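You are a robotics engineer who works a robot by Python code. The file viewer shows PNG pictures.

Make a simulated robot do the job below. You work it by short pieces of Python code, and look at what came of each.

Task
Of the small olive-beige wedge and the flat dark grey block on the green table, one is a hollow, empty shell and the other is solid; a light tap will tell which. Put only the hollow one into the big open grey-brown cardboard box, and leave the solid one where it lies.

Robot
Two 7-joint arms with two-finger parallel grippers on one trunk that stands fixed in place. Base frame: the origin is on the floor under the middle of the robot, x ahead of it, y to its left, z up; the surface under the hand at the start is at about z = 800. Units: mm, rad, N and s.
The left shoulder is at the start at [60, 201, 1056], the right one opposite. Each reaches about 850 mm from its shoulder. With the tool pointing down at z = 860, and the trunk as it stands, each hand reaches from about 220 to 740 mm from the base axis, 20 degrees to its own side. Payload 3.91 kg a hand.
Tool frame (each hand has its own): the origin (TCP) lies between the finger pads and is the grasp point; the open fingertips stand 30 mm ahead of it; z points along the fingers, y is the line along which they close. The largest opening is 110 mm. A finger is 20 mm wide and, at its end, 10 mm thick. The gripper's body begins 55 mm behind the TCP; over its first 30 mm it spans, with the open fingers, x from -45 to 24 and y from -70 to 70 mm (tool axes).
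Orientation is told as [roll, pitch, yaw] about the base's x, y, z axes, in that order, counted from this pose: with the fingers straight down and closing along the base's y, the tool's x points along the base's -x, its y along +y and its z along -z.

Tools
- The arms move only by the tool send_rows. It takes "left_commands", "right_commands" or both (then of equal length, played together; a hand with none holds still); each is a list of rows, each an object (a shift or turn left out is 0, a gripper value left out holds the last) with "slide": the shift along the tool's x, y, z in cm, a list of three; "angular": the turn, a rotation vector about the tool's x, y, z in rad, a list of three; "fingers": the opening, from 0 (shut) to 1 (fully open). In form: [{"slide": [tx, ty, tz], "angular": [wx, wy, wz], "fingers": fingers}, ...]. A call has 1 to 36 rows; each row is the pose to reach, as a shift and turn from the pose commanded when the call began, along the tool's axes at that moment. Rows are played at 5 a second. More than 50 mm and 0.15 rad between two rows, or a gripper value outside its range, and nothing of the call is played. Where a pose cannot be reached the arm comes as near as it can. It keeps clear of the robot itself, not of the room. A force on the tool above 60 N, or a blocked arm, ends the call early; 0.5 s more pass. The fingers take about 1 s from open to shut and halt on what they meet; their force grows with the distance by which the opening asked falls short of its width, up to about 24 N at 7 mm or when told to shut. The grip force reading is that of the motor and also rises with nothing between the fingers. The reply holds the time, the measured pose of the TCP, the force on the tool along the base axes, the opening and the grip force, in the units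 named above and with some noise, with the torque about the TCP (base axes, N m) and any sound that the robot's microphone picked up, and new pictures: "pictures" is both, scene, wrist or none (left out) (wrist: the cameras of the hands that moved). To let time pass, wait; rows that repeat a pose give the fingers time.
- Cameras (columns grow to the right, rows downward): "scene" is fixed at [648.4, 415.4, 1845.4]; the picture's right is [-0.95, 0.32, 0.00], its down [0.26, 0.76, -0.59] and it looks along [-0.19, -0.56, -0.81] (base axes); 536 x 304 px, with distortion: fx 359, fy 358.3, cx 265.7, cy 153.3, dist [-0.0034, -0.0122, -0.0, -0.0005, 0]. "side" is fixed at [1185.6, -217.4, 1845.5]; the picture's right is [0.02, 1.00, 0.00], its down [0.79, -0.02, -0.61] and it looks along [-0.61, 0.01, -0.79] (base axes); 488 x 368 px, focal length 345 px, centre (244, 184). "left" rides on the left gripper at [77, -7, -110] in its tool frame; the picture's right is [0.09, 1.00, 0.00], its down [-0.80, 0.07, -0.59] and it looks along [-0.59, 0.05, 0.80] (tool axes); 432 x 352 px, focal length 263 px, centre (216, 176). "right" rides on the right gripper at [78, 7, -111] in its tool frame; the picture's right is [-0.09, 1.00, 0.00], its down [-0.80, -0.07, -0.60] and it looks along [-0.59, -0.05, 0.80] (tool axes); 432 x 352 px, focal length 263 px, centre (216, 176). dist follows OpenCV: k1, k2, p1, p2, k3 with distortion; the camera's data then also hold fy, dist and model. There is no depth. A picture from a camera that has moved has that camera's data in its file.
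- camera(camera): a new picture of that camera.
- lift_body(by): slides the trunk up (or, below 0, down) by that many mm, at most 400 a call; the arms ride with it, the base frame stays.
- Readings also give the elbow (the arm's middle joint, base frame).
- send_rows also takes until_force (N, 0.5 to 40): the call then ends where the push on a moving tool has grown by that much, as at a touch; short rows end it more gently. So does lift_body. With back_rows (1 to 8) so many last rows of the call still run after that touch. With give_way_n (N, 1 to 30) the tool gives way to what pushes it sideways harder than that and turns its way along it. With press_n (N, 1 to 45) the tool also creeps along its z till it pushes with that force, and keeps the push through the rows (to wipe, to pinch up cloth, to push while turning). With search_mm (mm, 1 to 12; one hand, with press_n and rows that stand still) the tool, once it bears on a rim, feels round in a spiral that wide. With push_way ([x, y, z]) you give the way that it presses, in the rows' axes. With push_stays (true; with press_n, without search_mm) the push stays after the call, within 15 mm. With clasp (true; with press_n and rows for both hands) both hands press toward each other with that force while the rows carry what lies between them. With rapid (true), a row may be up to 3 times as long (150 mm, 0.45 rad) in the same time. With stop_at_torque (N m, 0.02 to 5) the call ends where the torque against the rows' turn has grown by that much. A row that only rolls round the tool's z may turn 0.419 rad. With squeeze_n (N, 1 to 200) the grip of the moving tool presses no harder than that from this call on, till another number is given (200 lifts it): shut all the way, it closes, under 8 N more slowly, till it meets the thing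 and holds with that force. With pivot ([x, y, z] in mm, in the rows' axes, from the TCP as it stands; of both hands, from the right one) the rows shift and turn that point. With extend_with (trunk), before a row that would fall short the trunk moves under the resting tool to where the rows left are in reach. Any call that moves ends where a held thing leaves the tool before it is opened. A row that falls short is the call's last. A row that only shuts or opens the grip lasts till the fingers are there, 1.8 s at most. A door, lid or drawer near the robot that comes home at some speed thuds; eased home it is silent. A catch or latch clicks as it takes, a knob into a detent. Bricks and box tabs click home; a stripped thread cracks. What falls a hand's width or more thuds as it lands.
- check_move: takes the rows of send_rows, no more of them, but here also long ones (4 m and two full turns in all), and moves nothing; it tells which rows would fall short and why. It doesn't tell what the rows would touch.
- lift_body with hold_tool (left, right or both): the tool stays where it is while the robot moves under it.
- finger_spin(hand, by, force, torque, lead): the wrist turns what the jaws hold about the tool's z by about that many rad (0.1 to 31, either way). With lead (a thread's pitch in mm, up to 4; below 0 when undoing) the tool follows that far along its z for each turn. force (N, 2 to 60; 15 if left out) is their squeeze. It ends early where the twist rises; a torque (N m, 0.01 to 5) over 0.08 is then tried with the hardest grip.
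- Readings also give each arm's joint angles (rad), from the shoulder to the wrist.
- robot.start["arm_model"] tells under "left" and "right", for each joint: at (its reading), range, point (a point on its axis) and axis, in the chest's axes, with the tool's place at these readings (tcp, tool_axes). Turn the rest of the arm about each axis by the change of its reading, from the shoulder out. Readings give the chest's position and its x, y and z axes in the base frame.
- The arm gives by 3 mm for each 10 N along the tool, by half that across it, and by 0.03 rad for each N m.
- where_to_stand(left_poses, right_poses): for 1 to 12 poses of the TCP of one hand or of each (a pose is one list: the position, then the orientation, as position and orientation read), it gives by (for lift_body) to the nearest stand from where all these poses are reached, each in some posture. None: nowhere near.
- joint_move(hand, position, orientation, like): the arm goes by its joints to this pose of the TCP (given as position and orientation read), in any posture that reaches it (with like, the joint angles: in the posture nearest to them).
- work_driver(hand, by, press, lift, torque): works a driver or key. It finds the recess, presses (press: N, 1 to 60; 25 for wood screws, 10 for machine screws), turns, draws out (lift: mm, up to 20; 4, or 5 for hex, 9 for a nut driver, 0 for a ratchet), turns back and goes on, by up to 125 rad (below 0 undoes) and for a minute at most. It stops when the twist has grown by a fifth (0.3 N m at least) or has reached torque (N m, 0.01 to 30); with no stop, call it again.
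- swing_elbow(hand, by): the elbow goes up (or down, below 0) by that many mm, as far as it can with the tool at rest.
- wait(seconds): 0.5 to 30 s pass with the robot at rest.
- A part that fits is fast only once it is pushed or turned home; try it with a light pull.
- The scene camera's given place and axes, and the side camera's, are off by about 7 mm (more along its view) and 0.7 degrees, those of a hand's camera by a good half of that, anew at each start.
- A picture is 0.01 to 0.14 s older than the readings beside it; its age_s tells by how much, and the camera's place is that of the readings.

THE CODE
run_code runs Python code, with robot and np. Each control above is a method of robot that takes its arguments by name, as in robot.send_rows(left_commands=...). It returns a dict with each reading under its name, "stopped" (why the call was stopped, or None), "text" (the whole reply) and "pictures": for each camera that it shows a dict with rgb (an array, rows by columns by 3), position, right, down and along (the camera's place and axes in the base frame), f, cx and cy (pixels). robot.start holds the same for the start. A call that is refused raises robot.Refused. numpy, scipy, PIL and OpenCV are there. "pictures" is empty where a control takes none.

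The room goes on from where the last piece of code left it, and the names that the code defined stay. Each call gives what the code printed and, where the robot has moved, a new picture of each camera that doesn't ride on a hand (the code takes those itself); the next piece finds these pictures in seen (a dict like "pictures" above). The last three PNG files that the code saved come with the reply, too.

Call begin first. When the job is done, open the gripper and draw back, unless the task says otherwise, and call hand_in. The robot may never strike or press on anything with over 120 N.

Request:
begin()

```text
The code runs in /workdir/runs/start0.
time_s: 0.0
left_position: [376.6, 17.0, 1264.0]
left_orientation: [0.0, 0.0, 0.0]
left_wrist_force: [0.0, -0.6, 0.3]
left_wrist_torque: [-0.01, -0.01, -0.01]
left_opening: 110.3
left_grip_force: 0.0
left_joint angles: [-0.829, 0.405, -0.073, 1.117, -0.232, 1.857, 0.719]
left_elbow: [148.5, 212.4, 1382.5]
right_position: [362.7, -392.2, 1241.2]
right_orientation: [0.002, 0.001, 0.001]
right_wrist_force: [0.5, 0.0, 0.4]
right_wrist_torque: [0.0, 0.04, 0.02]
right_opening: 109.8
right_grip_force: 0.1
right_joint angles: [0.204, 0.021, 0.056, 1.243, -0.358, 1.808, -0.244]
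right_elbow: [66.9, -318.5, 1371.3]
trunk travel left (down, up): [-500.0, 90.0]
chest position: [2.4, -0.0, 1055.7]
chest axes: [[1.0, 0.0, -0.0013], [0.0, 1.0, 0.0008], [0.0013, -0.0008, 1.0]]
at 0 s; pictures: scene, side
```

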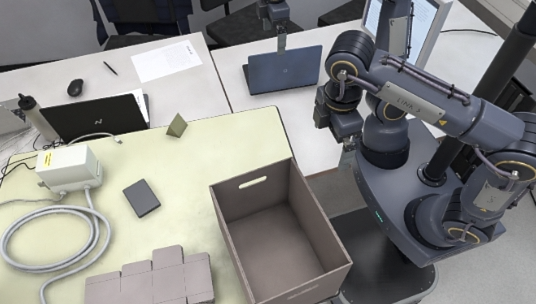

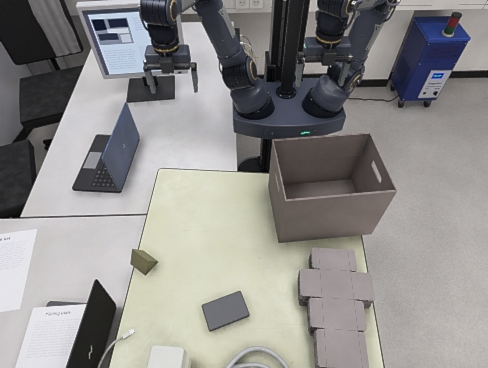

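```python
import numpy as np, cv2
from PIL import Image
print(robot.start.keys())
for k,v in robot.start['pictures'].items():
    print(k, {a:b for a,b in v.items() if a!='rgb'})
print(robot.start['arm_model'])
def save(p,name,s=3,crop=None):
    im=p['rgb'] if isinstance(p,dict) else p
    if crop: im=im[crop[1]:crop[3],crop[0]:crop[2]]
    Image.fromarray(np.asarray(im).astype(np.uint8)).resize((im.shape[1]*s,im.shape[0]*s),Image.BICUBIC).save(name)
save(robot.start['pictures']['scene'],'scene.png')
save(robot.start['pictures']['side'],'side.png')
r=robot.camera(camera='right')
print(r['text'])
save(r['pictures']['right'],'right.png',2)
```

```text
dict_keys(['stopped', 'text', 'time_s', 'left_position', 'left_orientation', 'left_wrist_force', 'left_wrist_torque', 'left_opening', 'left_grip_force', 'left_joint angles', 'left_elbow', 'right_position', 'right_orientation', 'right_wrist_force', 'right_wrist_torque', 'right_opening', 'right_grip_force', 'right_joint angles', 'right_elbow', 'trunk travel left (down, up)', 'chest position', 'chest axes', 'pictures', 'arm_model'])
scene {'position': array([ 648.4,  415.4, 1845.4]), 'right': array([-0.9484,  0.3169,  0.    ]), 'down': array([ 0.2555,  0.7646, -0.5917]), 'along': array([-0.1875, -0.5612, -0.8062]), 'f': 359.0, 'cx': 265.7, 'cy': 153.3, 'fy': 358.3, 'dist': array([-0.0034, -0.0122, -0.    , -0.0005,  0.    ]), 'model': 'radial', 'age_s': 0.034}
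right {'position': array([ 283.8, -386.7, 1351. ]), 'right': array([0.0881, 0.9961, 0.0027]), 'down': array([ 0.8012, -0.0725,  0.594 ]), 'along': array([ 0.5919, -0.0502, -0.8044]), 'f': 262.6, 'cx': 216.0, 'cy': 176.0, 'age_s': 0.035}
left {'position': array([ 301.4,   10.7, 1375.2]), 'right': array([-0.087 ,  0.9962,  0.0014]), 'down': array([0.8017, 0.0692, 0.5937]), 'along': array([ 0.5913,  0.0528, -0.8047]), 'f': 262.6, 'cx': 216.0, 'cy': 176.0, 'age_s': 0.024}
side {'position': array([1185.6, -217.4, 1845.5]), 'right': array([0.0243, 0.9997, 0.    ]), 'down': array([ 0.794 , -0.0193, -0.6076]), 'along': array([-0.6075,  0.0148, -0.7942]), 'f': 345.4, 'cx': 244.0, 'cy': 184.0, 'age_s': 0.043}
{'left': {'at': [-0.82903, 0.40579, -0.07313, 1.11649, -0.23265, 1.85755, 0.71873], 'range': [[-2.25147, 2.25147], [-1.46608, 2.05949], [-2.56563, 2.56563], [0.03491, 2.6529], [-2.86234, 2.86234], [-2.00713, 2.00713], [-3.00197, 3.00197]], 'point': [[58.9, 146.9, -151.0], [58.7, 202.2, 0.1], [85.6, 206.5, 97.8], [148.4, 216.6, 325.7], [220.4, 153.6, 354.1], [373.5, 19.6, 414.5], [373.6, 19.6, 344.5]], 'axis': [[-0.0012, 0.3436, 0.9391], [0.7376, 0.6345, -0.2312], [-0.2655, -0.0425, -0.9632], [0.6902, 0.6892, -0.2206], [-0.7214, 0.6313, -0.2847], [0.6585, 0.7526, 0.0004], [-0.0017, 0.0009, 1.0]], 'slides': [False, False, False, False, False, False, False], 'tcp': [373.8, 19.4, 209.5], 'tool_axes': [[-1.0, 0.0001, -0.0017], [0.0001, 1.0, -0.0009], [0.0017, -0.0009, -1.0]]}, 'right': {'at': [0.20385, 0.02077, 0.05655, 1.24337, -0.35727, 1.80834, -0.24435], 'range': [[-2.25147, 2.25147], [-1.46608, 2.05949], [-2.56563, 2.56563], [0.03491, 2.6529], [-2.86234, 2.86234], [-2.00713, 2.00713], [-3.00197, 3.00197]], 'point': [[58.9, -145.5, -150.8], [58.7, -200.6, 0.5], [60.6, -235.7,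 95.6], [65.1, -317.5, 317.5], [159.2, -341.0, 341.2], [359.2, -390.9, 391.4], [359.3, -390.9, 321.4]], 'axis': [[0.0012, 0.3422, -0.9397], [0.202, 0.9202, 0.3353], [0.0191, -0.346, 0.938], [0.1464, 0.9291, 0.3397], [0.9426, -0.2351, 0.237], [0.242, 0.9703, 0.0], [0.0016, -0.0004, -1.0]], 'slides': [False, False, False, False, False, False, False], 'tcp': [359.5, -391.0, 186.4], 'tool_axes': [[-1.0, 0.0, -0.0016], [0.0, 1.0, -0.0004], [0.0016, -0.0004, -1.0]]}}
taken
at 0 s; pictures: scene.png, side.png, right.png
```

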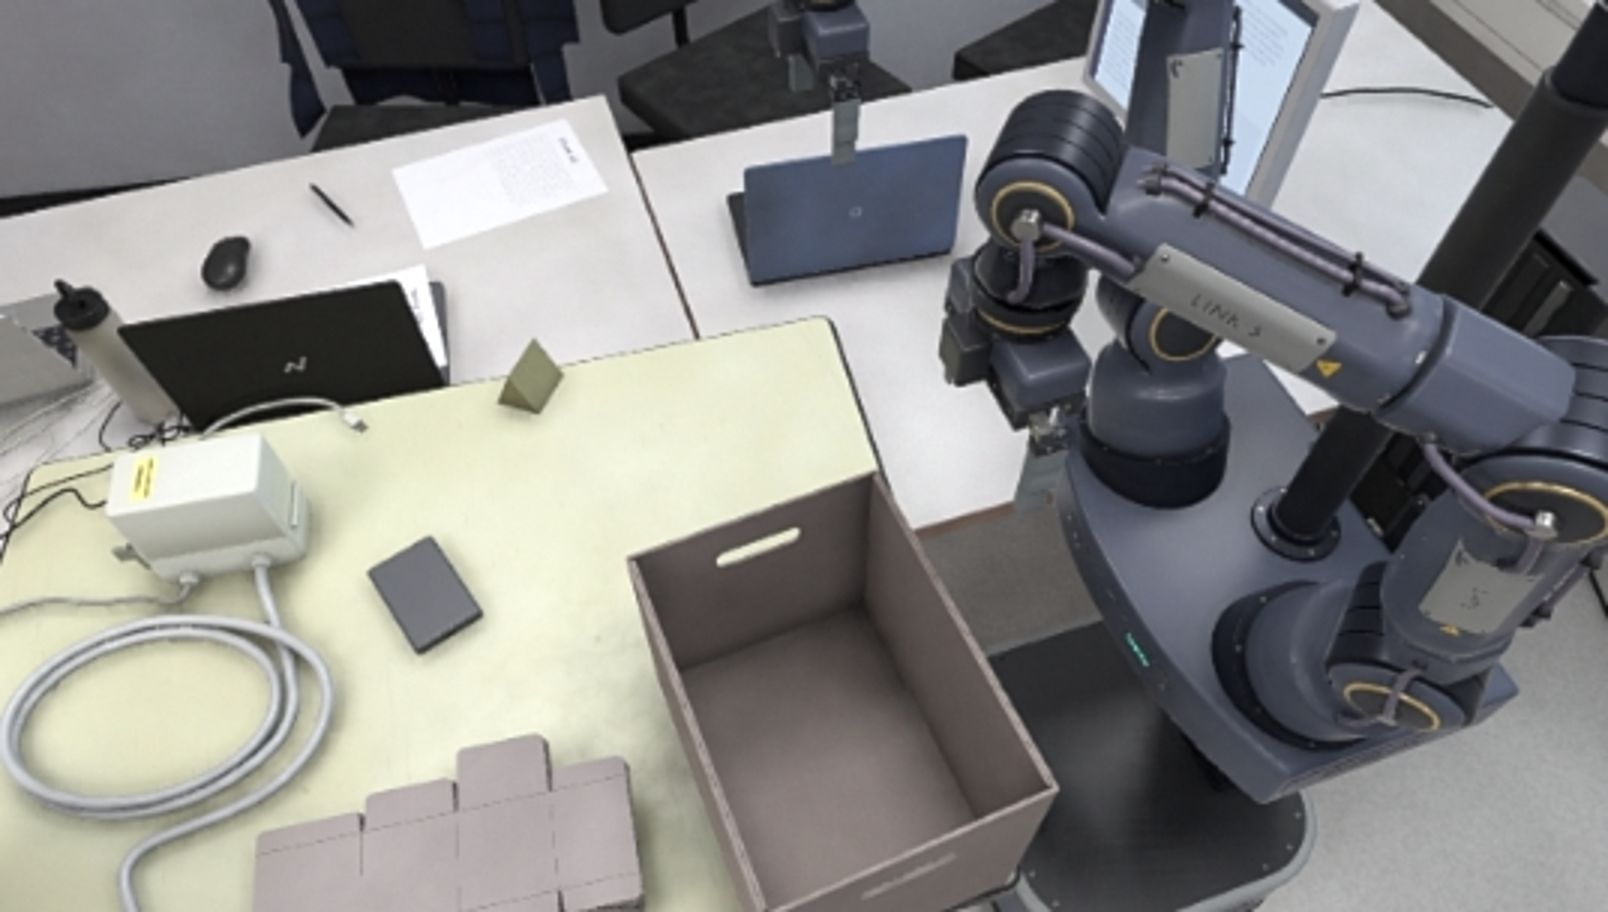

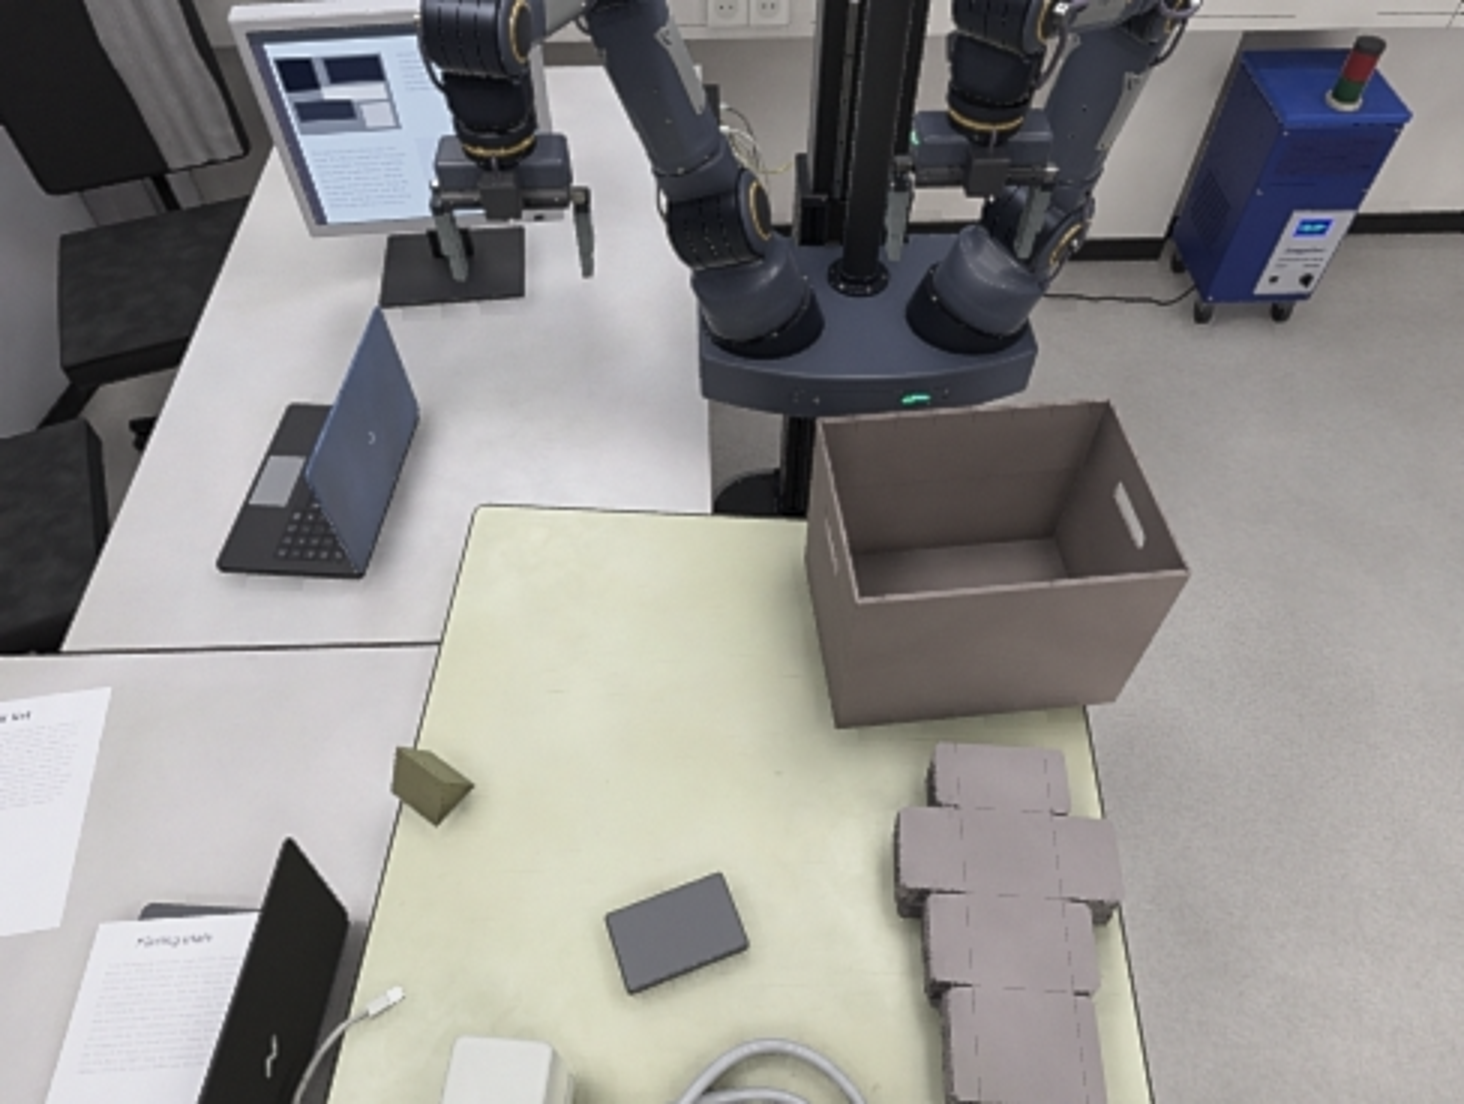

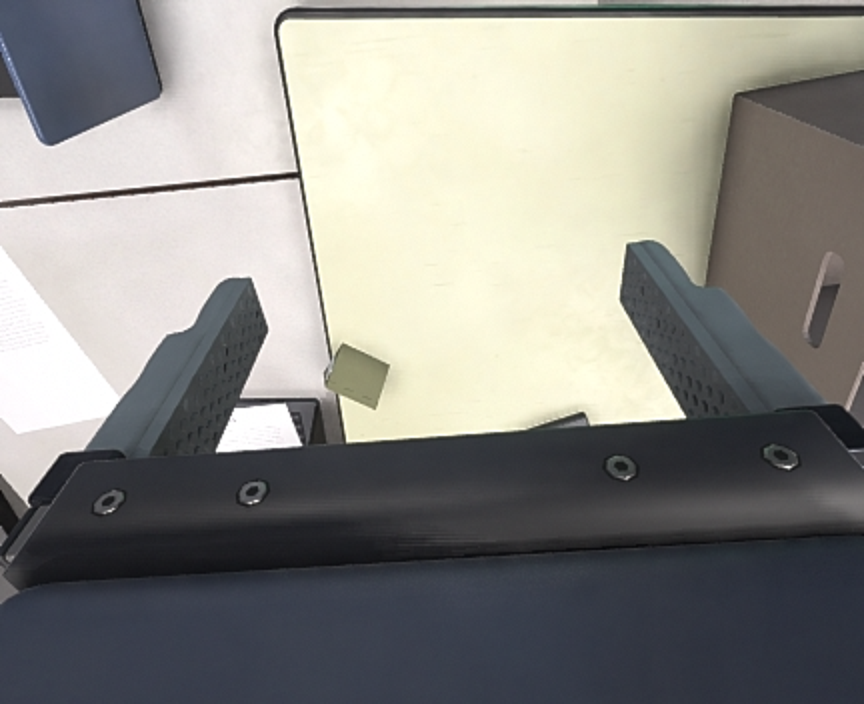

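```python
P0=robot.start['pictures']
def ray(p,u,v):
    fy=p.get('fy',p['f'])
    x=(u-p['cx'])/p['f']; y=(v-p['cy'])/fy
    if 'dist' in p and p['dist'] is not None:
        K=np.array([[p['f'],0,p['cx']],[0,fy,p['cy']],[0,0,1]])
        x,y=cv2.undistortPoints(np.array([[[u,v]]],float),K,np.array(p['dist'],float))[0,0]
    d=x*np.array(p['right'])+y*np.array(p['down'])+np.array(p['along'])
    return np.array(p['position'],float),d/np.linalg.norm(d)
def onz(p,u,v,z):
    o,d=ray(p,u,v); return o+d*(z-o[2])/d[2]
def tri(obs):
    A=np.zeros((3,3));b=np.zeros(3)
    rs=[ray(*o) for o in obs]
    for o,d in rs:
        M=np.eye(3)-np.outer(d,d);A+=M;b+=M@o
    X=np.linalg.solve(A,b)
    return X.round(1),[round(float(np.linalg.norm(np.cross(X-o,d))),1) for o,d in rs]
def proj(p,X):
    d=np.array(X,float)-p['position']
    x=d@p['right']/(d@p['along']); y=d@p['down']/(d@p['along'])
    return np.array([p['cx']+p['f']*x,p['cy']+p.get('fy',p['f'])*y])
save(P0['scene'],'a.png',10,(110,100,210,230))
save(P0['side'],'b.png',8,(120,235,260,345))
save(r['pictures']['right'],'c.png',10,(150,160,210,215))
sc,sd,rt=P0['scene'],P0['side'],r['pictures']['right']
print('table corner',tri([(sc,828/3,317/3),(sd,478/3,506/3),(rt,282/2,15/2)]))
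for n,a,b in [('blk1',(430,536),(606,915)),('blk2',(369,572),(630,993)),('blk3',(419,652),(748,944)),('blk4',(483,613),(721,873)),
 ('box1',(876,473),(817,420)),('box2',(629,558),(858,601)),('box3',(1057,789),(1108,402))]:
    print(n,tri([(sc,a[0]/3,a[1]/3),(sd,b[0]/3,b[1]/3)]))
print(onz(rt,358/2,378/2,820))
```

```text
table corner (array([ 301.4, -523.3,  802.9]), [9.5, 6.4, 7.5])
blk1 (array([ 839.4, -336.8,  804.5]), [3.2, 3.2])
blk2 (array([ 911.9, -311.6,  801.2]), [4.8, 4.8])
blk3 (array([ 869.8, -196. ,  800.4]), [3.3, 3.3])
blk4 (array([ 798. , -221.3,  800.3]), [3.3, 3.3])
box1 (array([ 397.6, -106. , 1044.8]), [1.2, 1.2])
box2 (array([ 634. ,  -86.3, 1046.2]), [0.9, 0.9])
box3 (array([ 375.1,  213.4, 1044.8]), [1.3, 1.3])
[ 707.81285711 -519.65181111  820.        ]
at 0 s; pictures: a.png, b.png, c.png
```

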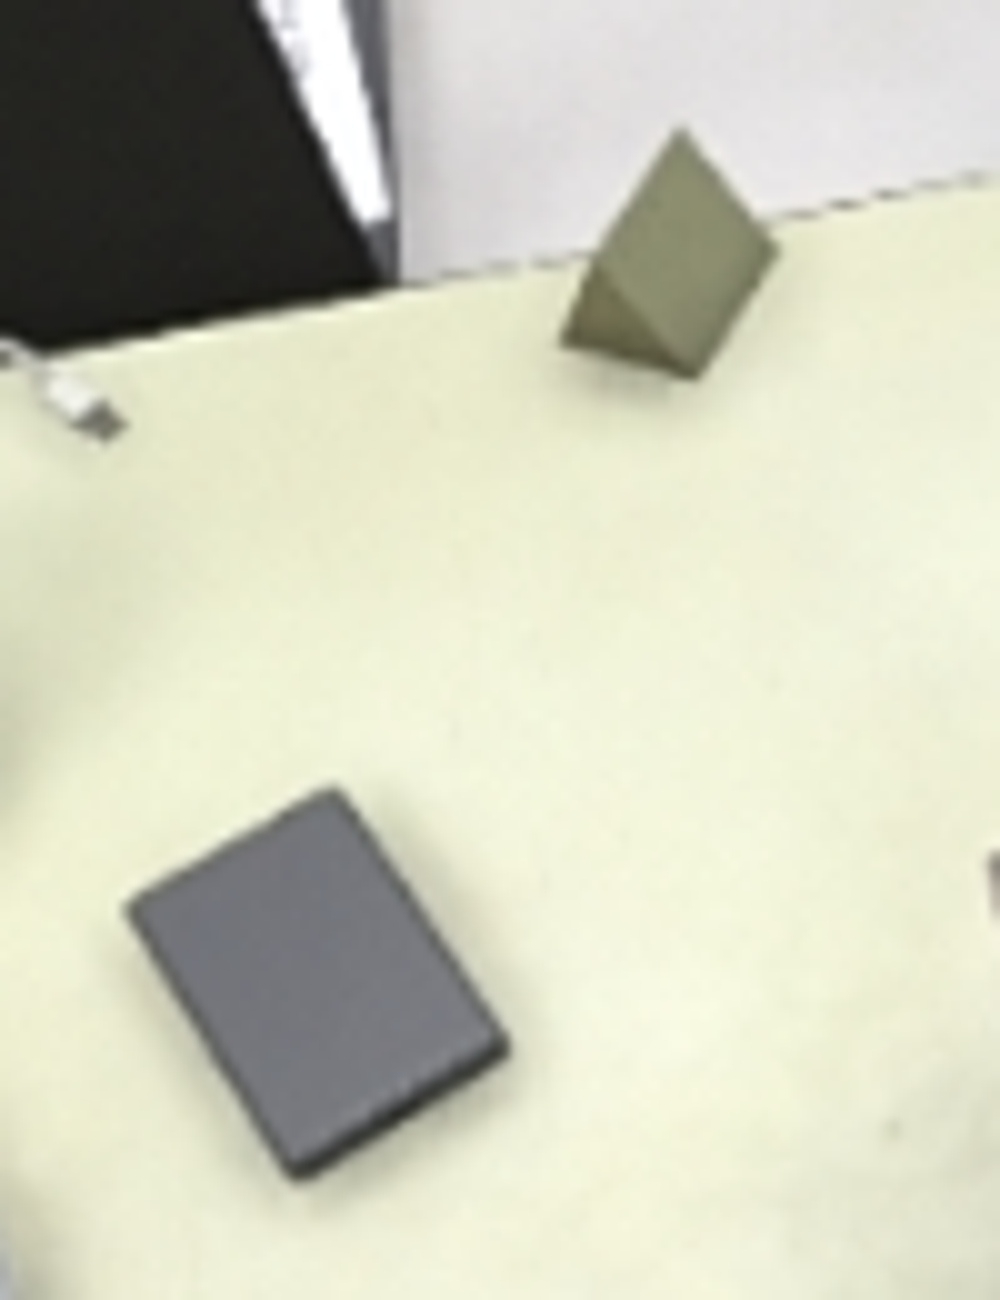

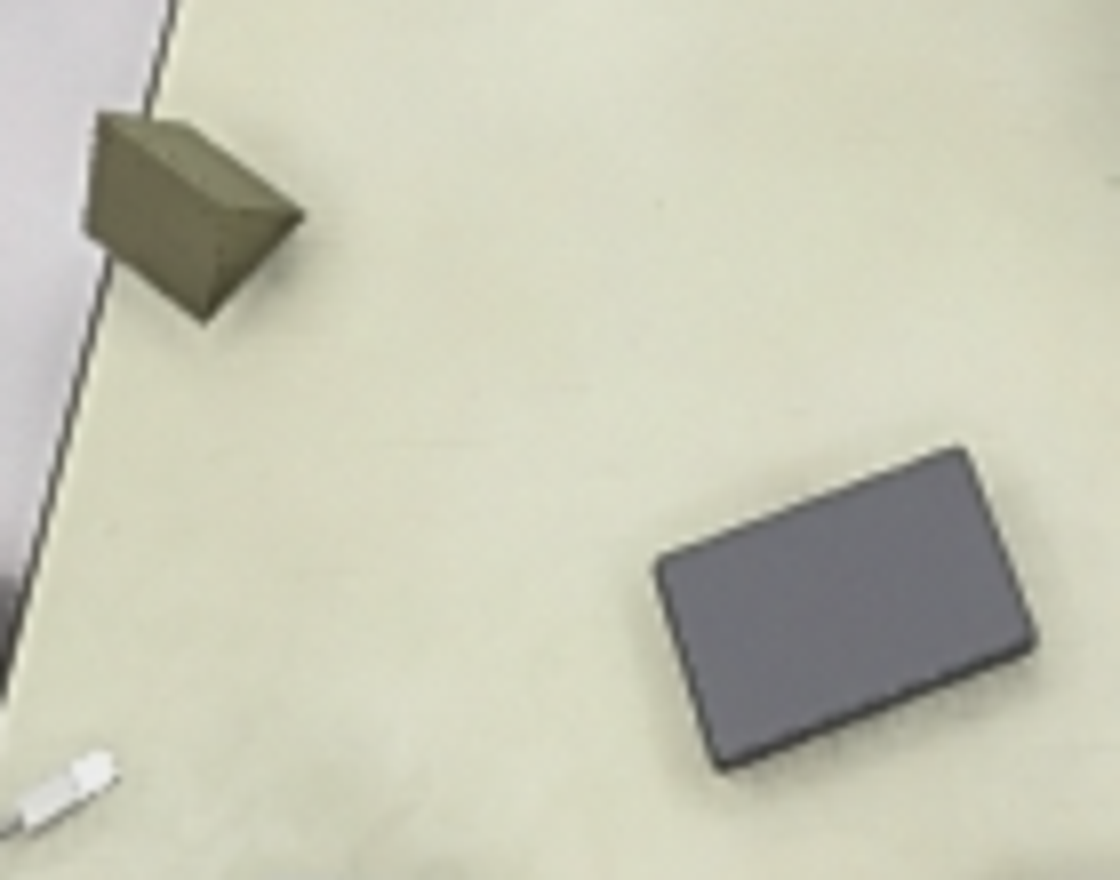

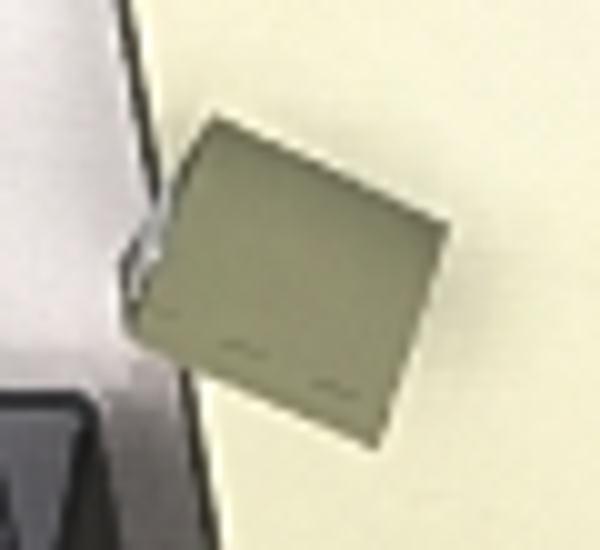

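```python
S=lambda x,y:(sc,110+x/10,100+y/10)
D=lambda x,y:(sd,120+x/8,235+y/8)
Rr=lambda x,y:(rt,150+x/10,160+y/10)
print('ridge +y',tri([S(600,262),D(222,208),Rr(378,450)]),tri([S(600,262),D(222,208)]))
print('ridge -y',tri([S(682,125),D(98,114),Rr(125,325)]),tri([S(682,125),D(98,114)]))
print('base +y far',tri([S(560,345),D(203,324)]))
print('base +y near',tri([S(697,380),D(305,214),Rr(450,228)]),tri([S(697,380),D(305,214)]))
print('base -y near',tri([S(780,250),D(185,122),Rr(215,115)]),tri([S(780,250),D(185,122)]))
for z in (900,830):
  for pos in ([855,-266,z],[715,-520,z]):
    print(pos,robot.where_to_stand(right_poses=[pos+[0,0,0]])['text'])
```

```text
ridge +y (array([ 717.9, -496.7,  863.5]), [10.7, 6.8, 6.6]) (array([ 710.9, -508.9,  841.8]), [2.9, 2.9])
ridge -y (array([ 676.3, -552.7,  861.3]), [8.7, 5.9, 5.1]) (array([ 670.2, -563.6,  844.9]), [3.3, 3.3])
base +y far (array([ 735.2, -525. ,  785.5]), [2.2, 2.2])
base +y near (array([ 695.4, -479.4,  806.2]), [9.0, 6.1, 5.6]) (array([ 689. , -489.8,  787.1]), [2.5, 2.5])
base -y near (array([ 653.7, -533.7,  805.9]), [9.3, 6.0, 5.9]) (array([ 646.2, -545.4,  786.1]), [1.8, 1.8])
[855, -266, 900] by: None
[715, -520, 900] by: None
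[855, -266, 830] by: None
[715, -520, 830] by: None
at 0 s; pictures: scene, side
```

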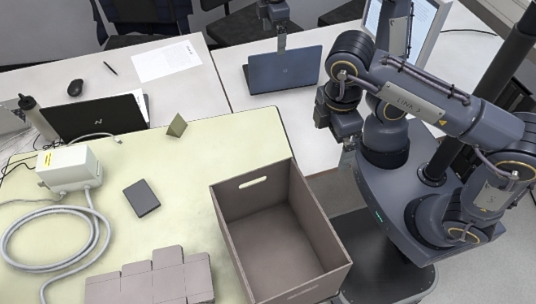

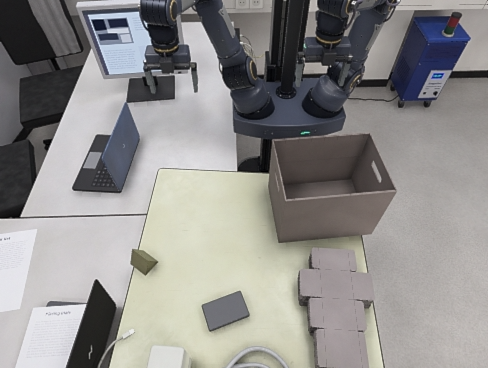

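```python
from scipy.spatial.transform import Rotation as Rot
R0=np.diag([-1.,1,-1])
def Rof(o): return Rot.from_euler('xyz',o).as_matrix()@R0
def eul(R): return Rot.from_matrix(R@R0.T).as_euler('xyz')
for name,pos,yaws in (('blk',[845,-266,830],[0,-0.3,0.33]),('wedge',[690,-520,830],[0,-0.5,-0.65])):
  for yaw in yaws:
    print(name,yaw,[(p,robot.where_to_stand(right_poses=[pos+[0,-p,yaw]])['text']) for p in (0.15,0.3,0.45,0.6,0.8,1.0)])
```

```text
blk 0 [(0.15, 'by: None'), (0.3, 'by: None'), (0.45, 'by: None'), (0.6, 'by: None'), (0.8, 'by: None'), (1.0, 'by: -100.0')]
blk -0.3 [(0.15, 'by: None'), (0.3, 'by: None'), (0.45, 'by: None'), (0.6, 'by: None'), (0.8, 'by: None'), (1.0, 'by: None')]
blk 0.33 [(0.15, 'by: None'), (0.3, 'by: None'), (0.45, 'by: None'), (0.6, 'by: None'), (0.8, 'by: None'), (1.0, 'by: None')]
wedge 0 [(0.15, 'by: None'), (0.3, 'by: None'), (0.45, 'by: None'), (0.6, 'by: 0.0'), (0.8, 'by: -100.0'), (1.0, 'by: -100.0')]
wedge -0.5 [(0.15, 'by: None'), (0.3, 'by: None'), (0.45, 'by: None'), (0.6, 'by: 0.0'), (0.8, 'by: -100.0'), (1.0, 'by: -100.0')]
wedge -0.65 [(0.15, 'by: None'), (0.3, 'by: None'), (0.45, 'by: None'), (0.6, 'by: 0.0'), (0.8, 'by: -100.0'), (1.0, 'by: -100.0')]
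at 0 s; pictures: scene, side
```

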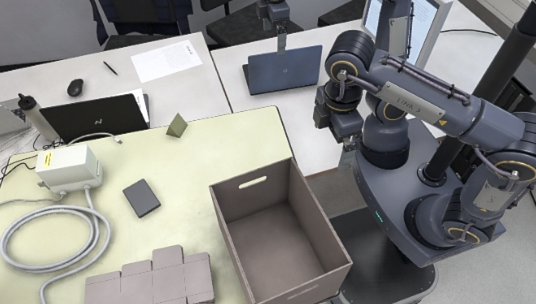

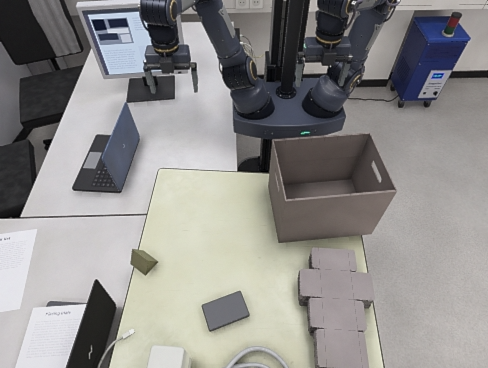

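```python
AM=robot.start['arm_model']
def fk(q,side='right',chest=np.array([2.4,0,1055.7])):
    m=AM[side]; R=np.eye(3); t=np.zeros(3); pts=[]
    for i in range(7):
        a=np.array(m['axis'][i]);a/=np.linalg.norm(a);p=np.array(m['point'][i])
        pts.append(R@p+t+chest)
        Ri=Rot.from_rotvec(a*(q[i]-m['at'][i])).as_matrix()
        t=R@(p-Ri@p)+t; R=R@Ri
    return R@np.array(m['tcp'])+t+chest, R@np.array(m['tool_axes']).T, np.array(pts)
q0=np.array(robot.start['right_joint angles'])
print(fk(q0))
for q4 in (0.035,0.2,0.4,0.6):
    q=q0.copy();q[3]=q4;p=fk(q)[2];print(q4,np.linalg.norm(p[5]-p[1]))
# chest corners, white table edge
print('led',tri([(sc,1137/3,650/3),(sd,915/3,399/3)]))
print('chest L front top',tri([(sc,1262/3,778/3),(sd,1036/3,350/3)]))
print('chest L front bottom',tri([(sc,1266/3,803/3),(sd,1027/3,388/3)]))
print('white table seam corner', onz(sd,710/3,500/3,780),onz(sd,700/3,70/3,780), onz(sc,915/3,530/3,780),onz(sc,1010/3,505/3,780))
print('laptop blue top',tri([(sc,746/3,170/3),(sd,306/3,472/3)]),tri([(sc,966/3,136/3),(sd,378/3,308/3)]))
print('laptop blue bottom',tri([(sc,752/3,285/3),(sd,362/3,574/3)]),tri([(sc,952/3,252/3),(sd,419/3,412/3)]))
print('laptop black top',tri([(sc,398/3,281/3),(sd,288/3,838/3)]))
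print('laptop black bot',tri([(sc,447/3,385/3),(sd,349/3,915/3)]))
print('white box',tri([(sc,260/3,433/3),(sd,455/3,1037/3)]),tri([(sc,255/3,498/3),(sd,555/3,1042/3)]))
```

```text
(array([ 361.94190569, -391.3832986 , 1242.06214676]), array([[-0.99999917,  0.00122831,  0.00164774],
       [ 0.00122699,  0.99999862, -0.00119012],
       [-0.0016492 , -0.0011881 , -0.99999929]]), array([[  61.3       , -145.5       ,  904.9       ],
       [  61.09999961, -200.59999904, 1056.20000035],
       [  63.02276723, -235.70455807, 1151.29785995],
       [  67.57592501, -317.51519054, 1373.19285577],
       [ 161.66192015, -341.08113429, 1396.88297634],
       [ 361.63215071, -391.12135364, 1447.06198929],
       [ 361.73551716, -391.17665172, 1377.06201602]]))
0.035 649.8272257148641
0.2 646.6797169482926
0.4 636.9808710115553
0.6 620.9285338024831
led (array([163.6,  58.1, 846.1]), [0.0, 0.0])
chest L front top (array([139.8, 220.8, 901.8]), [7.4, 7.4])
chest L front bottom (array([108.8, 230.6, 811.1]), [0.5, 0.5])
white table seam corner [ 281.72586239 -225.01274123  780.        ] [-850.5326081 -232.1779534  780.       ] [ 301.98900472 -185.69270343  780.        ] [ 181.30919329 -182.57657096  780.        ]
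laptop blue top (array([ 345.1, -706. ,  919.4]), [0.6, 0.6]) (array([  39.9, -677.6,  918.5]), [1.9, 1.9])
laptop blue bottom (array([ 347. , -696.7,  715.9]), [0.2, 0.2]) (array([  37.7, -669.8,  713.8]), [0.2, 0.2])
laptop black top (array([ 806.2, -615.5,  937.1]), [3.2, 3.2])
laptop black bot (array([ 803.8, -623.9,  729.1]), [8.0, 8.0])
white box (array([ 976. , -443. ,  922.8]), [2.9, 2.9]) (array([ 983.2, -358.9,  921.4]), [0.7, 0.7])
at 0 s; pictures: none, as the robot has not moved
```

```python
state={'r':robot.start}
def cur():
    r=state['r']; return np.array(r['right_position'],float),Rof(r['right_orientation'])
def rel(p0,Ra,p1,Rb,f=None):
    row={'slide':(Ra.T@(np.array(p1,float)-p0)/10).tolist(),'angular':Rot.from_matrix(Ra.T@Rb).as_rotvec().tolist()}
    if f is not None: row['fingers']=float(f)
    return row
def path(p1,o1=None,f=None,step=30,astep=0.1,hold=1,start=None):
    p0,Ra=cur() if start is None else start
    Rb=Ra if o1 is None else (Rof(o1) if np.ndim(o1)==1 else o1)
    p1=np.array(p1,float); rv=Rot.from_matrix(Ra.T@Rb).as_rotvec()
    n=max(1,int(np.ceil(1.3*max(np.linalg.norm(p1-p0)/step,np.linalg.norm(rv)/astep))))
    rows=[]
    for i in range(1,n+1):
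        t=i/n; s=0.5*t+0.5*(3*t*t-2*t**3)
        rows.append(rel(p0,Ra,p0+s*(p1-p0),Ra@Rot.from_rotvec(rv*s).as_matrix(),f))
    return rows+[rows[-1]]*hold
def show(r):
    print('\n'.join(l for l in r['text'].split('\n') if not l.startswith('left_') and not l.startswith('chest axes')))
def send(rows,quiet=False,**k):
    r=robot.send_rows(right_commands=rows,**k); state['r']=r
    if not quiet: show(r)
    return r
def go(p1,o1=None,f=None,step=30,astep=0.1,hold=1,quiet=False,**k):
    return send(path(p1,o1,f,step,astep,hold),quiet,**k)
def chk(poses):
    p0,Ra=cur()
    return robot.check_move(right_commands=[rel(p0,Ra,p,Rof(o)) for p,o in poses])['text']
view=([560,-400,1030],[0,-0.3,-0.3])
print(chk([view]))
for p in (0.5,0.6,0.7,0.8):
    zt=Rof([0,-p,0])[:,2]
    tip=np.array([822,-245,805])
    print(p,chk([view,(tip-30*zt+[0,0,50],[0,-p,0]),(tip-30*zt,[0,-p,0])]))
for p in (0.3,0.45,0.6):
    print('w',p,chk([view,([690,-525,900],[0,-p,-0.64]),([690,-525,820],[0,-p,-0.64])]))
```

```text
every row is in reach
0.5 right hand would fall short: row 3 (row 3: joint 4 at its end (1 is at the shoulder); short by 10.0 mm and 0.0 rad; another posture of the arm reaches the last pose; with extend_with the robot looks for a place from which the rows are in reach)
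0.6 every row is in reach
0.7 every row is in reach
0.8 every row is in reach
w 0.3 every row is in reach
w 0.45 every row is in reach
w 0.6 every row is in reach
at 0 s; pictures: scene, side
```

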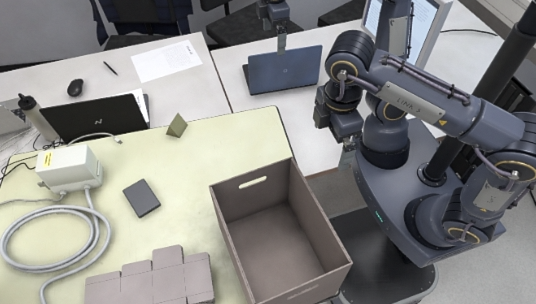

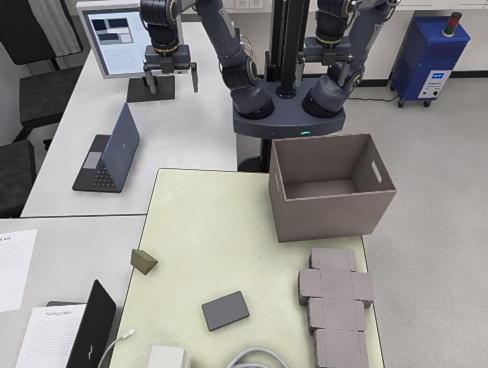

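```python
r=go([600,-400,1020],[0,-0.3,-0.3],pictures='wrist')
V1=r['pictures']['right']; save(V1,'v1.png',3)
```

```text
time_s: 4.3
right_position: [601.0, -402.5, 1022.9]
right_orientation: [-0.002, -0.3, -0.298]
right_wrist_force: [0.3, 0.4, 0.2]
right_wrist_torque: [-0.02, -0.03, 0.02]
right_opening: 109.8
right_grip_force: 0.1
right_joint angles: [0.213, 0.592, -0.03, 1.187, -0.389, 0.993, 0.164]
right_elbow: [245.0, -334.1, 1306.5]
right joints allow a turn about the tool's z of: [3.491, -3.491]
trunk travel left (down, up): [-500.0, 90.0]
chest position: [1.4, -1.6, 1055.5]
at 4 s; pictures: scene, side, v1.png
```

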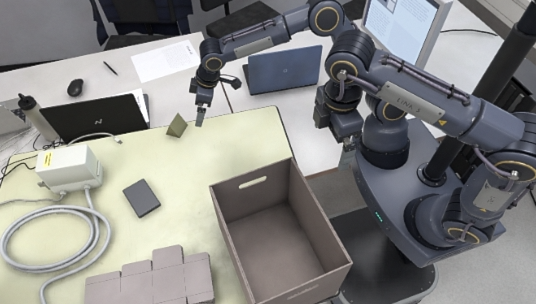

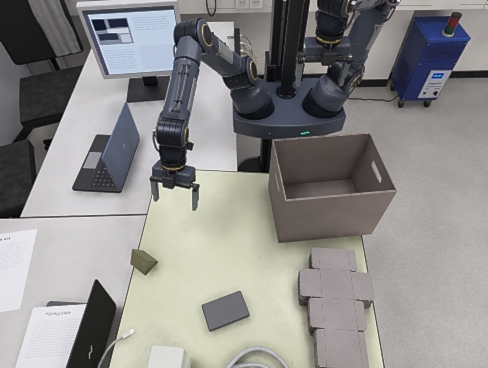

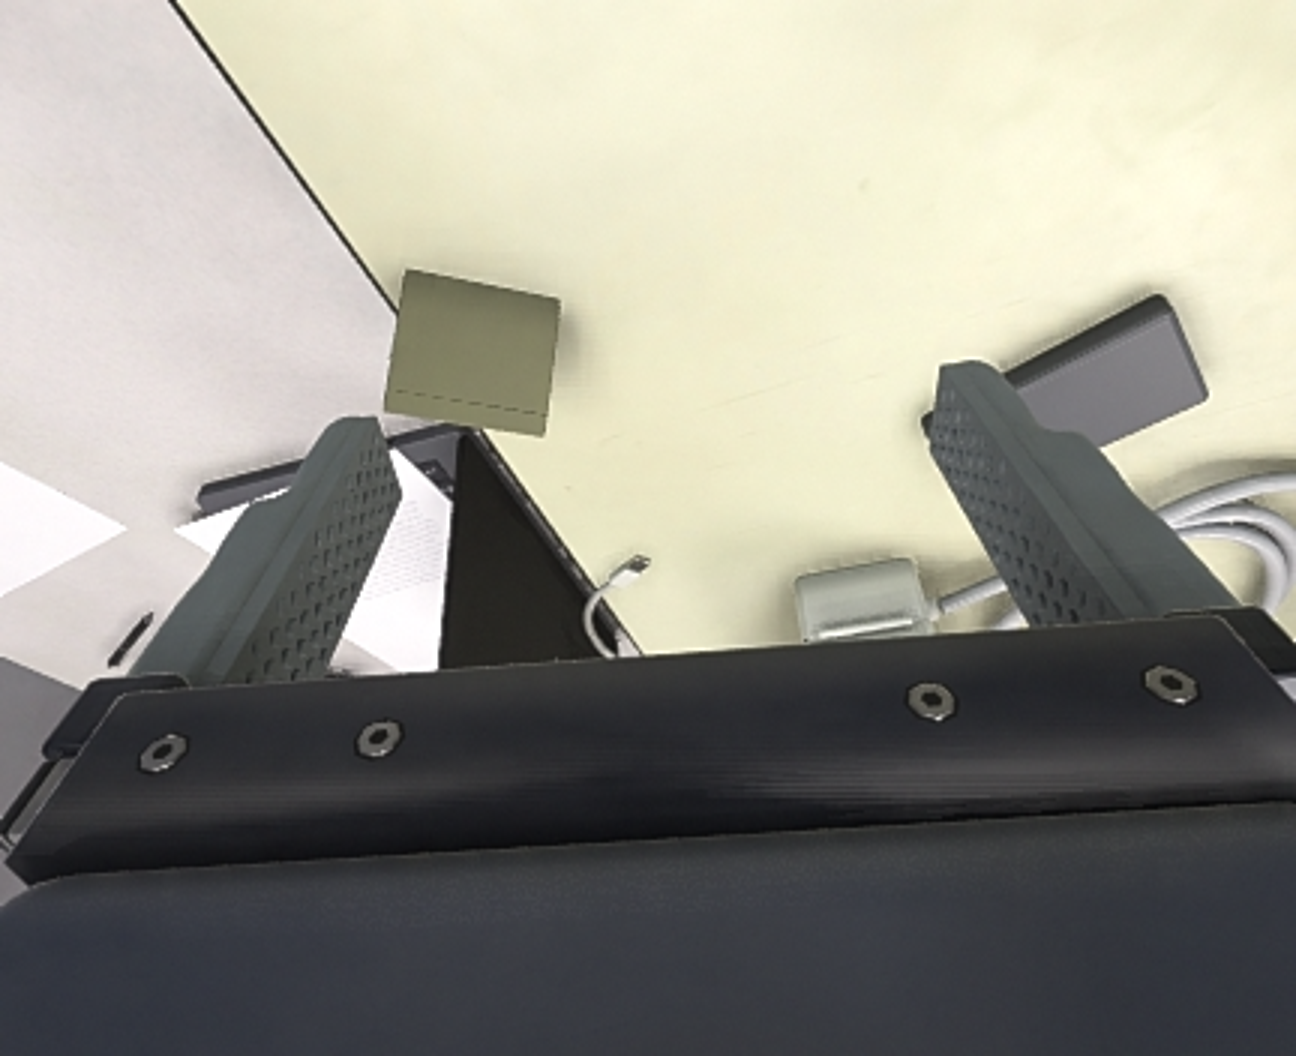

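```python
r=go([720,-290,950],[0,-0.45,0.0],pictures='wrist',quiet=True)
V2=r['pictures']['right']; save(V2,'v2.png',3)
r=go([690,-440,940],[0,-0.35,-0.64],pictures='wrist')
V3=r['pictures']['right']; save(V3,'v3.png',3)
```

```text
time_s: 8.7
right_position: [690.1, -438.5, 940.4]
right_orientation: [0.0, -0.349, -0.642]
right_wrist_force: [-0.7, 0.6, -0.9]
right_wrist_torque: [-0.03, -0.03, 0.01]
right_opening: 109.8
right_grip_force: 0.0
right_joint angles: [0.215, 0.998, -0.154, 0.716, -0.365, 1.012, 0.45]
right_elbow: [338.3, -324.4, 1206.7]
right joints allow a turn about the tool's z of: [2.793, -3.665]
trunk travel left (down, up): [-500.0, 90.0]
chest position: [1.8, -1.7, 1055.5]
at 9 s; pictures: scene, side, v2.png, v3.png
```

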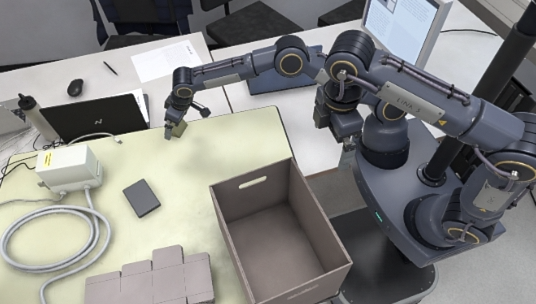

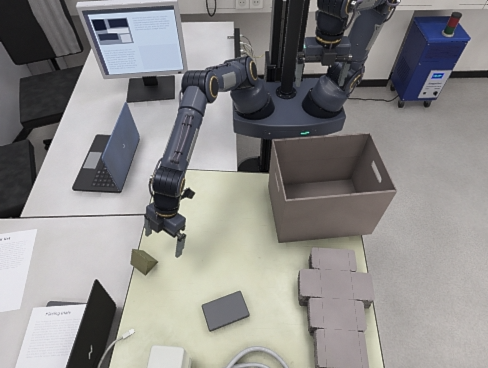

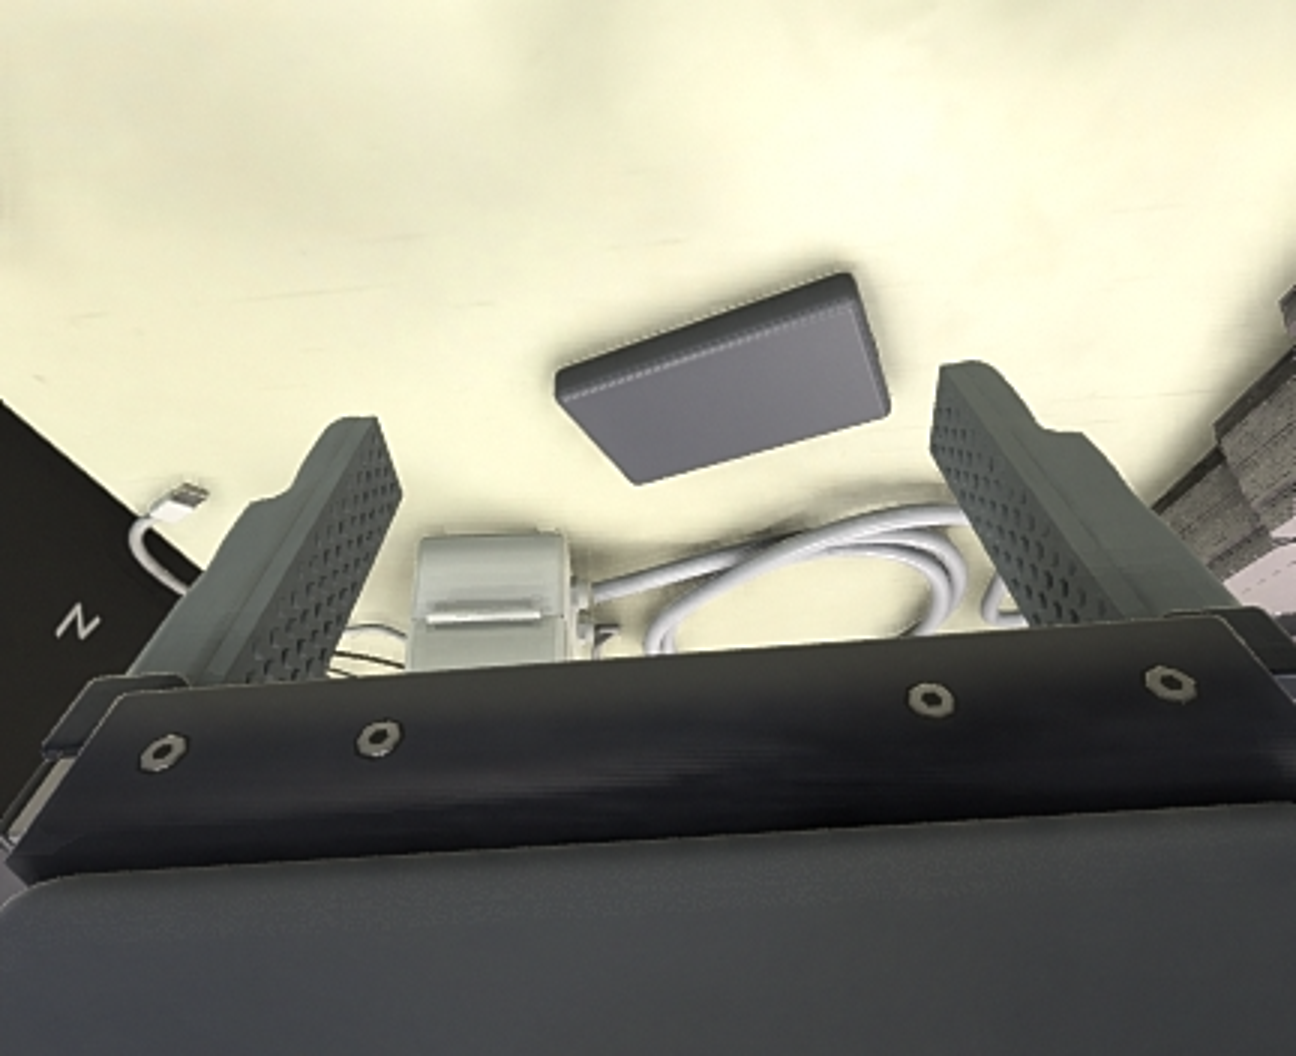

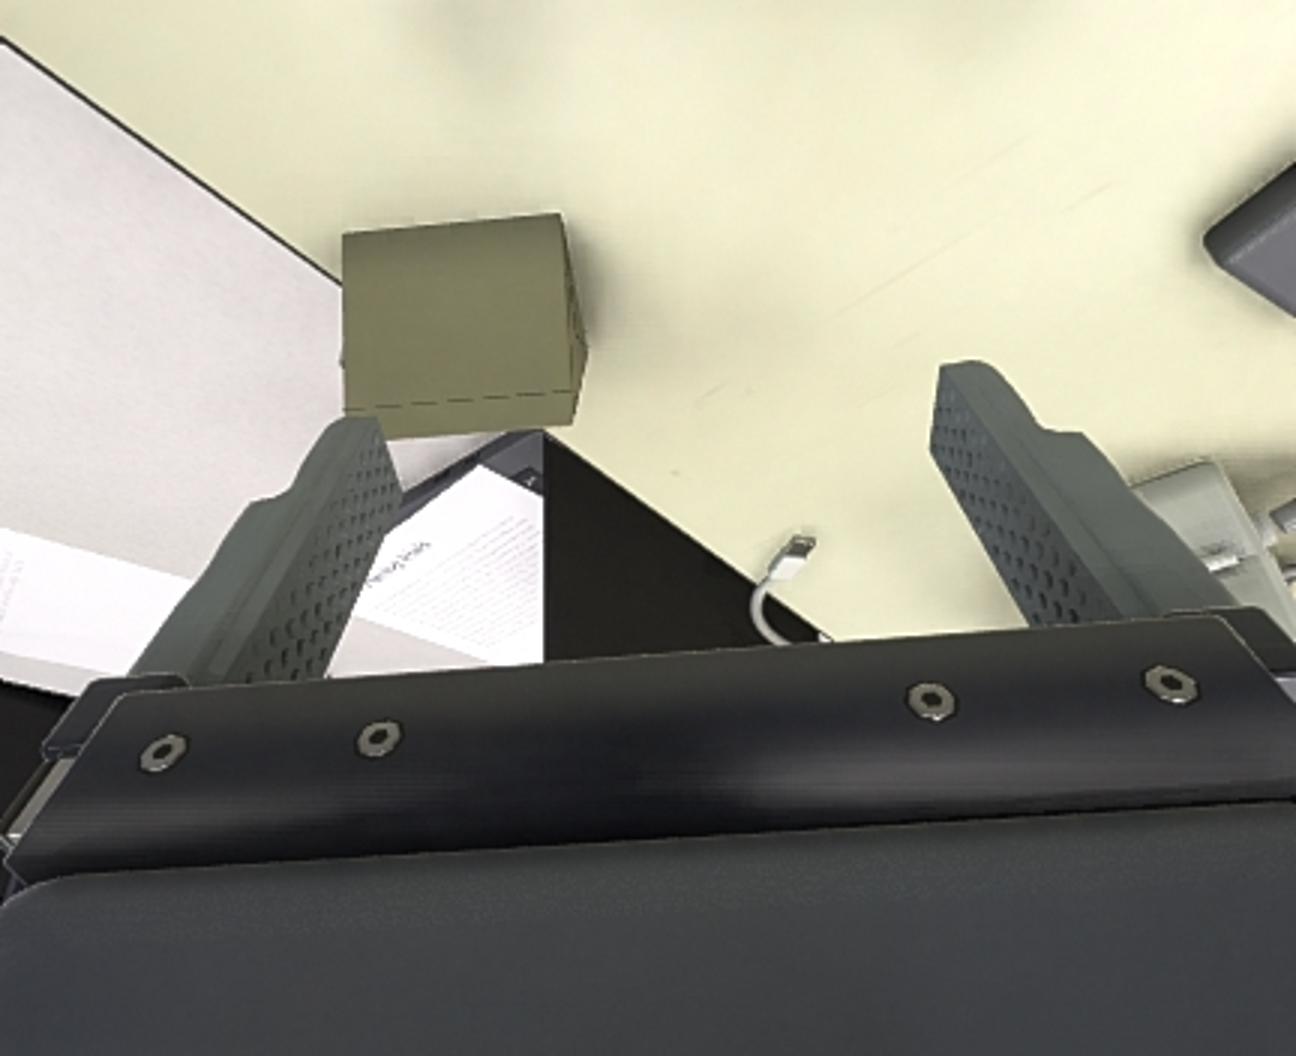

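```python
T=lambda V,x,y:(V,x/3,y/3)
print('ridge +y',tri([Rr(378,450),T(V1,545,437),T(V3,574,424)]))
print('ridge -y',tri([Rr(125,325),T(V1,384,411)]))
print('base +y near',tri([Rr(450,228),T(V1,561,299),T(V3,561,212)]))
print('base -y near',tri([Rr(215,115),T(V1,406,269),T(V3,343,234)]))
print('blk near +y bottom',tri([(rt,584/2,412/2),T(V1,1163,293),T(V2,850,271)]))
print('blk far +y top',tri([T(V1,1209,398),T(V2,891,413)]))
print('blk near -y bottom',tri([T(V1,922,418),T(V2,556,374),T(V3,1203,236)]))
for z in (795,800,805):
    print(z,[onz(*T(V3,*a),z).round(1) for a in ((561,212),(343,234),(588,352),(0,38),(340,285),(545,430))])
for z in (810,815):
    print(z,[onz(*T(V2,*a),z).round(1) for a in ((562,402),(637,486),(891,413),(856,305))])
# finger-tip check of the camera's mount
p,Rt=cur()
for y in (-55,55):
    print([ (proj(V3,p+Rt@np.array([x,y,30]))*3).round() for x in (10,-10)])
```

```text
ridge +y (array([ 723.2, -495.7,  864.3]), [1.8, 1.7, 0.8])
ridge -y (array([ 677.7, -549.2,  867.2]), [0.3, 0.3])
base +y near (array([ 697.6, -477.2,  808.4]), [2.0, 2.3, 1.1])
base -y near (array([ 658.1, -532.6,  806.5]), [1.7, 2.6, 1.3])
blk near +y bottom (array([ 816.6, -214.5,  795.2]), [2.2, 2.5, 1.5])
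blk far +y top (array([ 870.8, -196.3,  821.4]), [1.7, 1.7])
blk near -y bottom (array([ 849.2, -333. ,  802.5]), [1.3, 2.6, 1.3])
795 [array([ 703.7, -483.1,  795. ]), array([ 661.8, -540.1,  795. ]), array([ 751.8, -519.4,  795. ]), array([ 571.7, -551.6,  795. ]), array([ 671.8, -559. ,  795. ]), array([ 771. , -564.6,  795. ])]
800 [array([ 701.5, -480.4,  800. ]), array([ 660.4, -536.2,  800. ]), array([ 748.5, -515.9,  800. ]), array([ 572.4, -547.4,  800. ]), array([ 670.3, -554.7,  800. ]), array([ 767.2, -560.2,  800. ])]
805 [array([ 699.2, -477.8,  805. ]), array([ 659.1, -532.3,  805. ]), array([ 745.1, -512.5,  805. ]), array([ 573.1, -543.2,  805. ]), array([ 668.7, -550.4,  805. ]), array([ 763.5, -555.7,  805. ])]
810 [array([ 862.6, -332.3,  810. ]), array([ 935.5, -307.4,  810. ]), array([ 889.8, -189.9,  810. ]), array([ 819.7, -215.7,  810. ])]
815 [array([ 856.1, -331. ,  815. ]), array([ 927.2, -306.7,  815. ]), array([ 882.6, -192.1,  815. ]), array([ 814.3, -217.3,  815. ])]
[array([375., 411.]), array([403., 494.])]
[array([935., 366.]), array([923., 455.])]
at 9 s; pictures: none, as the robot has not moved
```

```python
def tcp_for(contact,o,off=(10,0,30)): return np.array(contact,float)-Rof(o)@np.array(off,float)
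def tip(off=(10,0,30)):
    p,R=cur(); return (p+R@np.array(off,float)).round(1)
ob=[0,-0.72,-0.05]
print(chk([([740,-300,940],[0,-0.6,-0.1]),(tcp_for([845,-243,845],ob),ob),(tcp_for([845,-243,805],ob),ob)]))
r=go([740,-300,940],[0,-0.6,-0.1],f=0,quiet=True)
r=go(tcp_for([845,-243,845],ob),ob,step=20,hold=3,pictures='wrist')
print(tip())
save(r['pictures']['right'],'v.png',2)
```

```text
every row is in reach
time_s: 13.2
right_position: [833.3, -242.9, 872.9]
right_orientation: [-0.006, -0.723, -0.048]
right_wrist_force: [-0.5, -0.2, -0.3]
right_mean force: [-0.08, -0.26, 0.24]
right_wrist_torque: [-0.02, 0.01, 0.01]
right_opening: 0.4
right_grip_force: 16.5
right_joint angles: [0.072, 1.401, 0.037, 0.4, -0.496, 0.613, 0.138]
right_elbow: [392.9, -241.5, 1100.9]
right joints allow a turn about the tool's z of: [2.967, -3.142]
trunk travel left (down, up): [-500.0, 90.0]
chest position: [2.4, 0.3, 1056.8]
[ 845.6 -243.7  843.8]
at 13 s; pictures: scene, side, v.png
```

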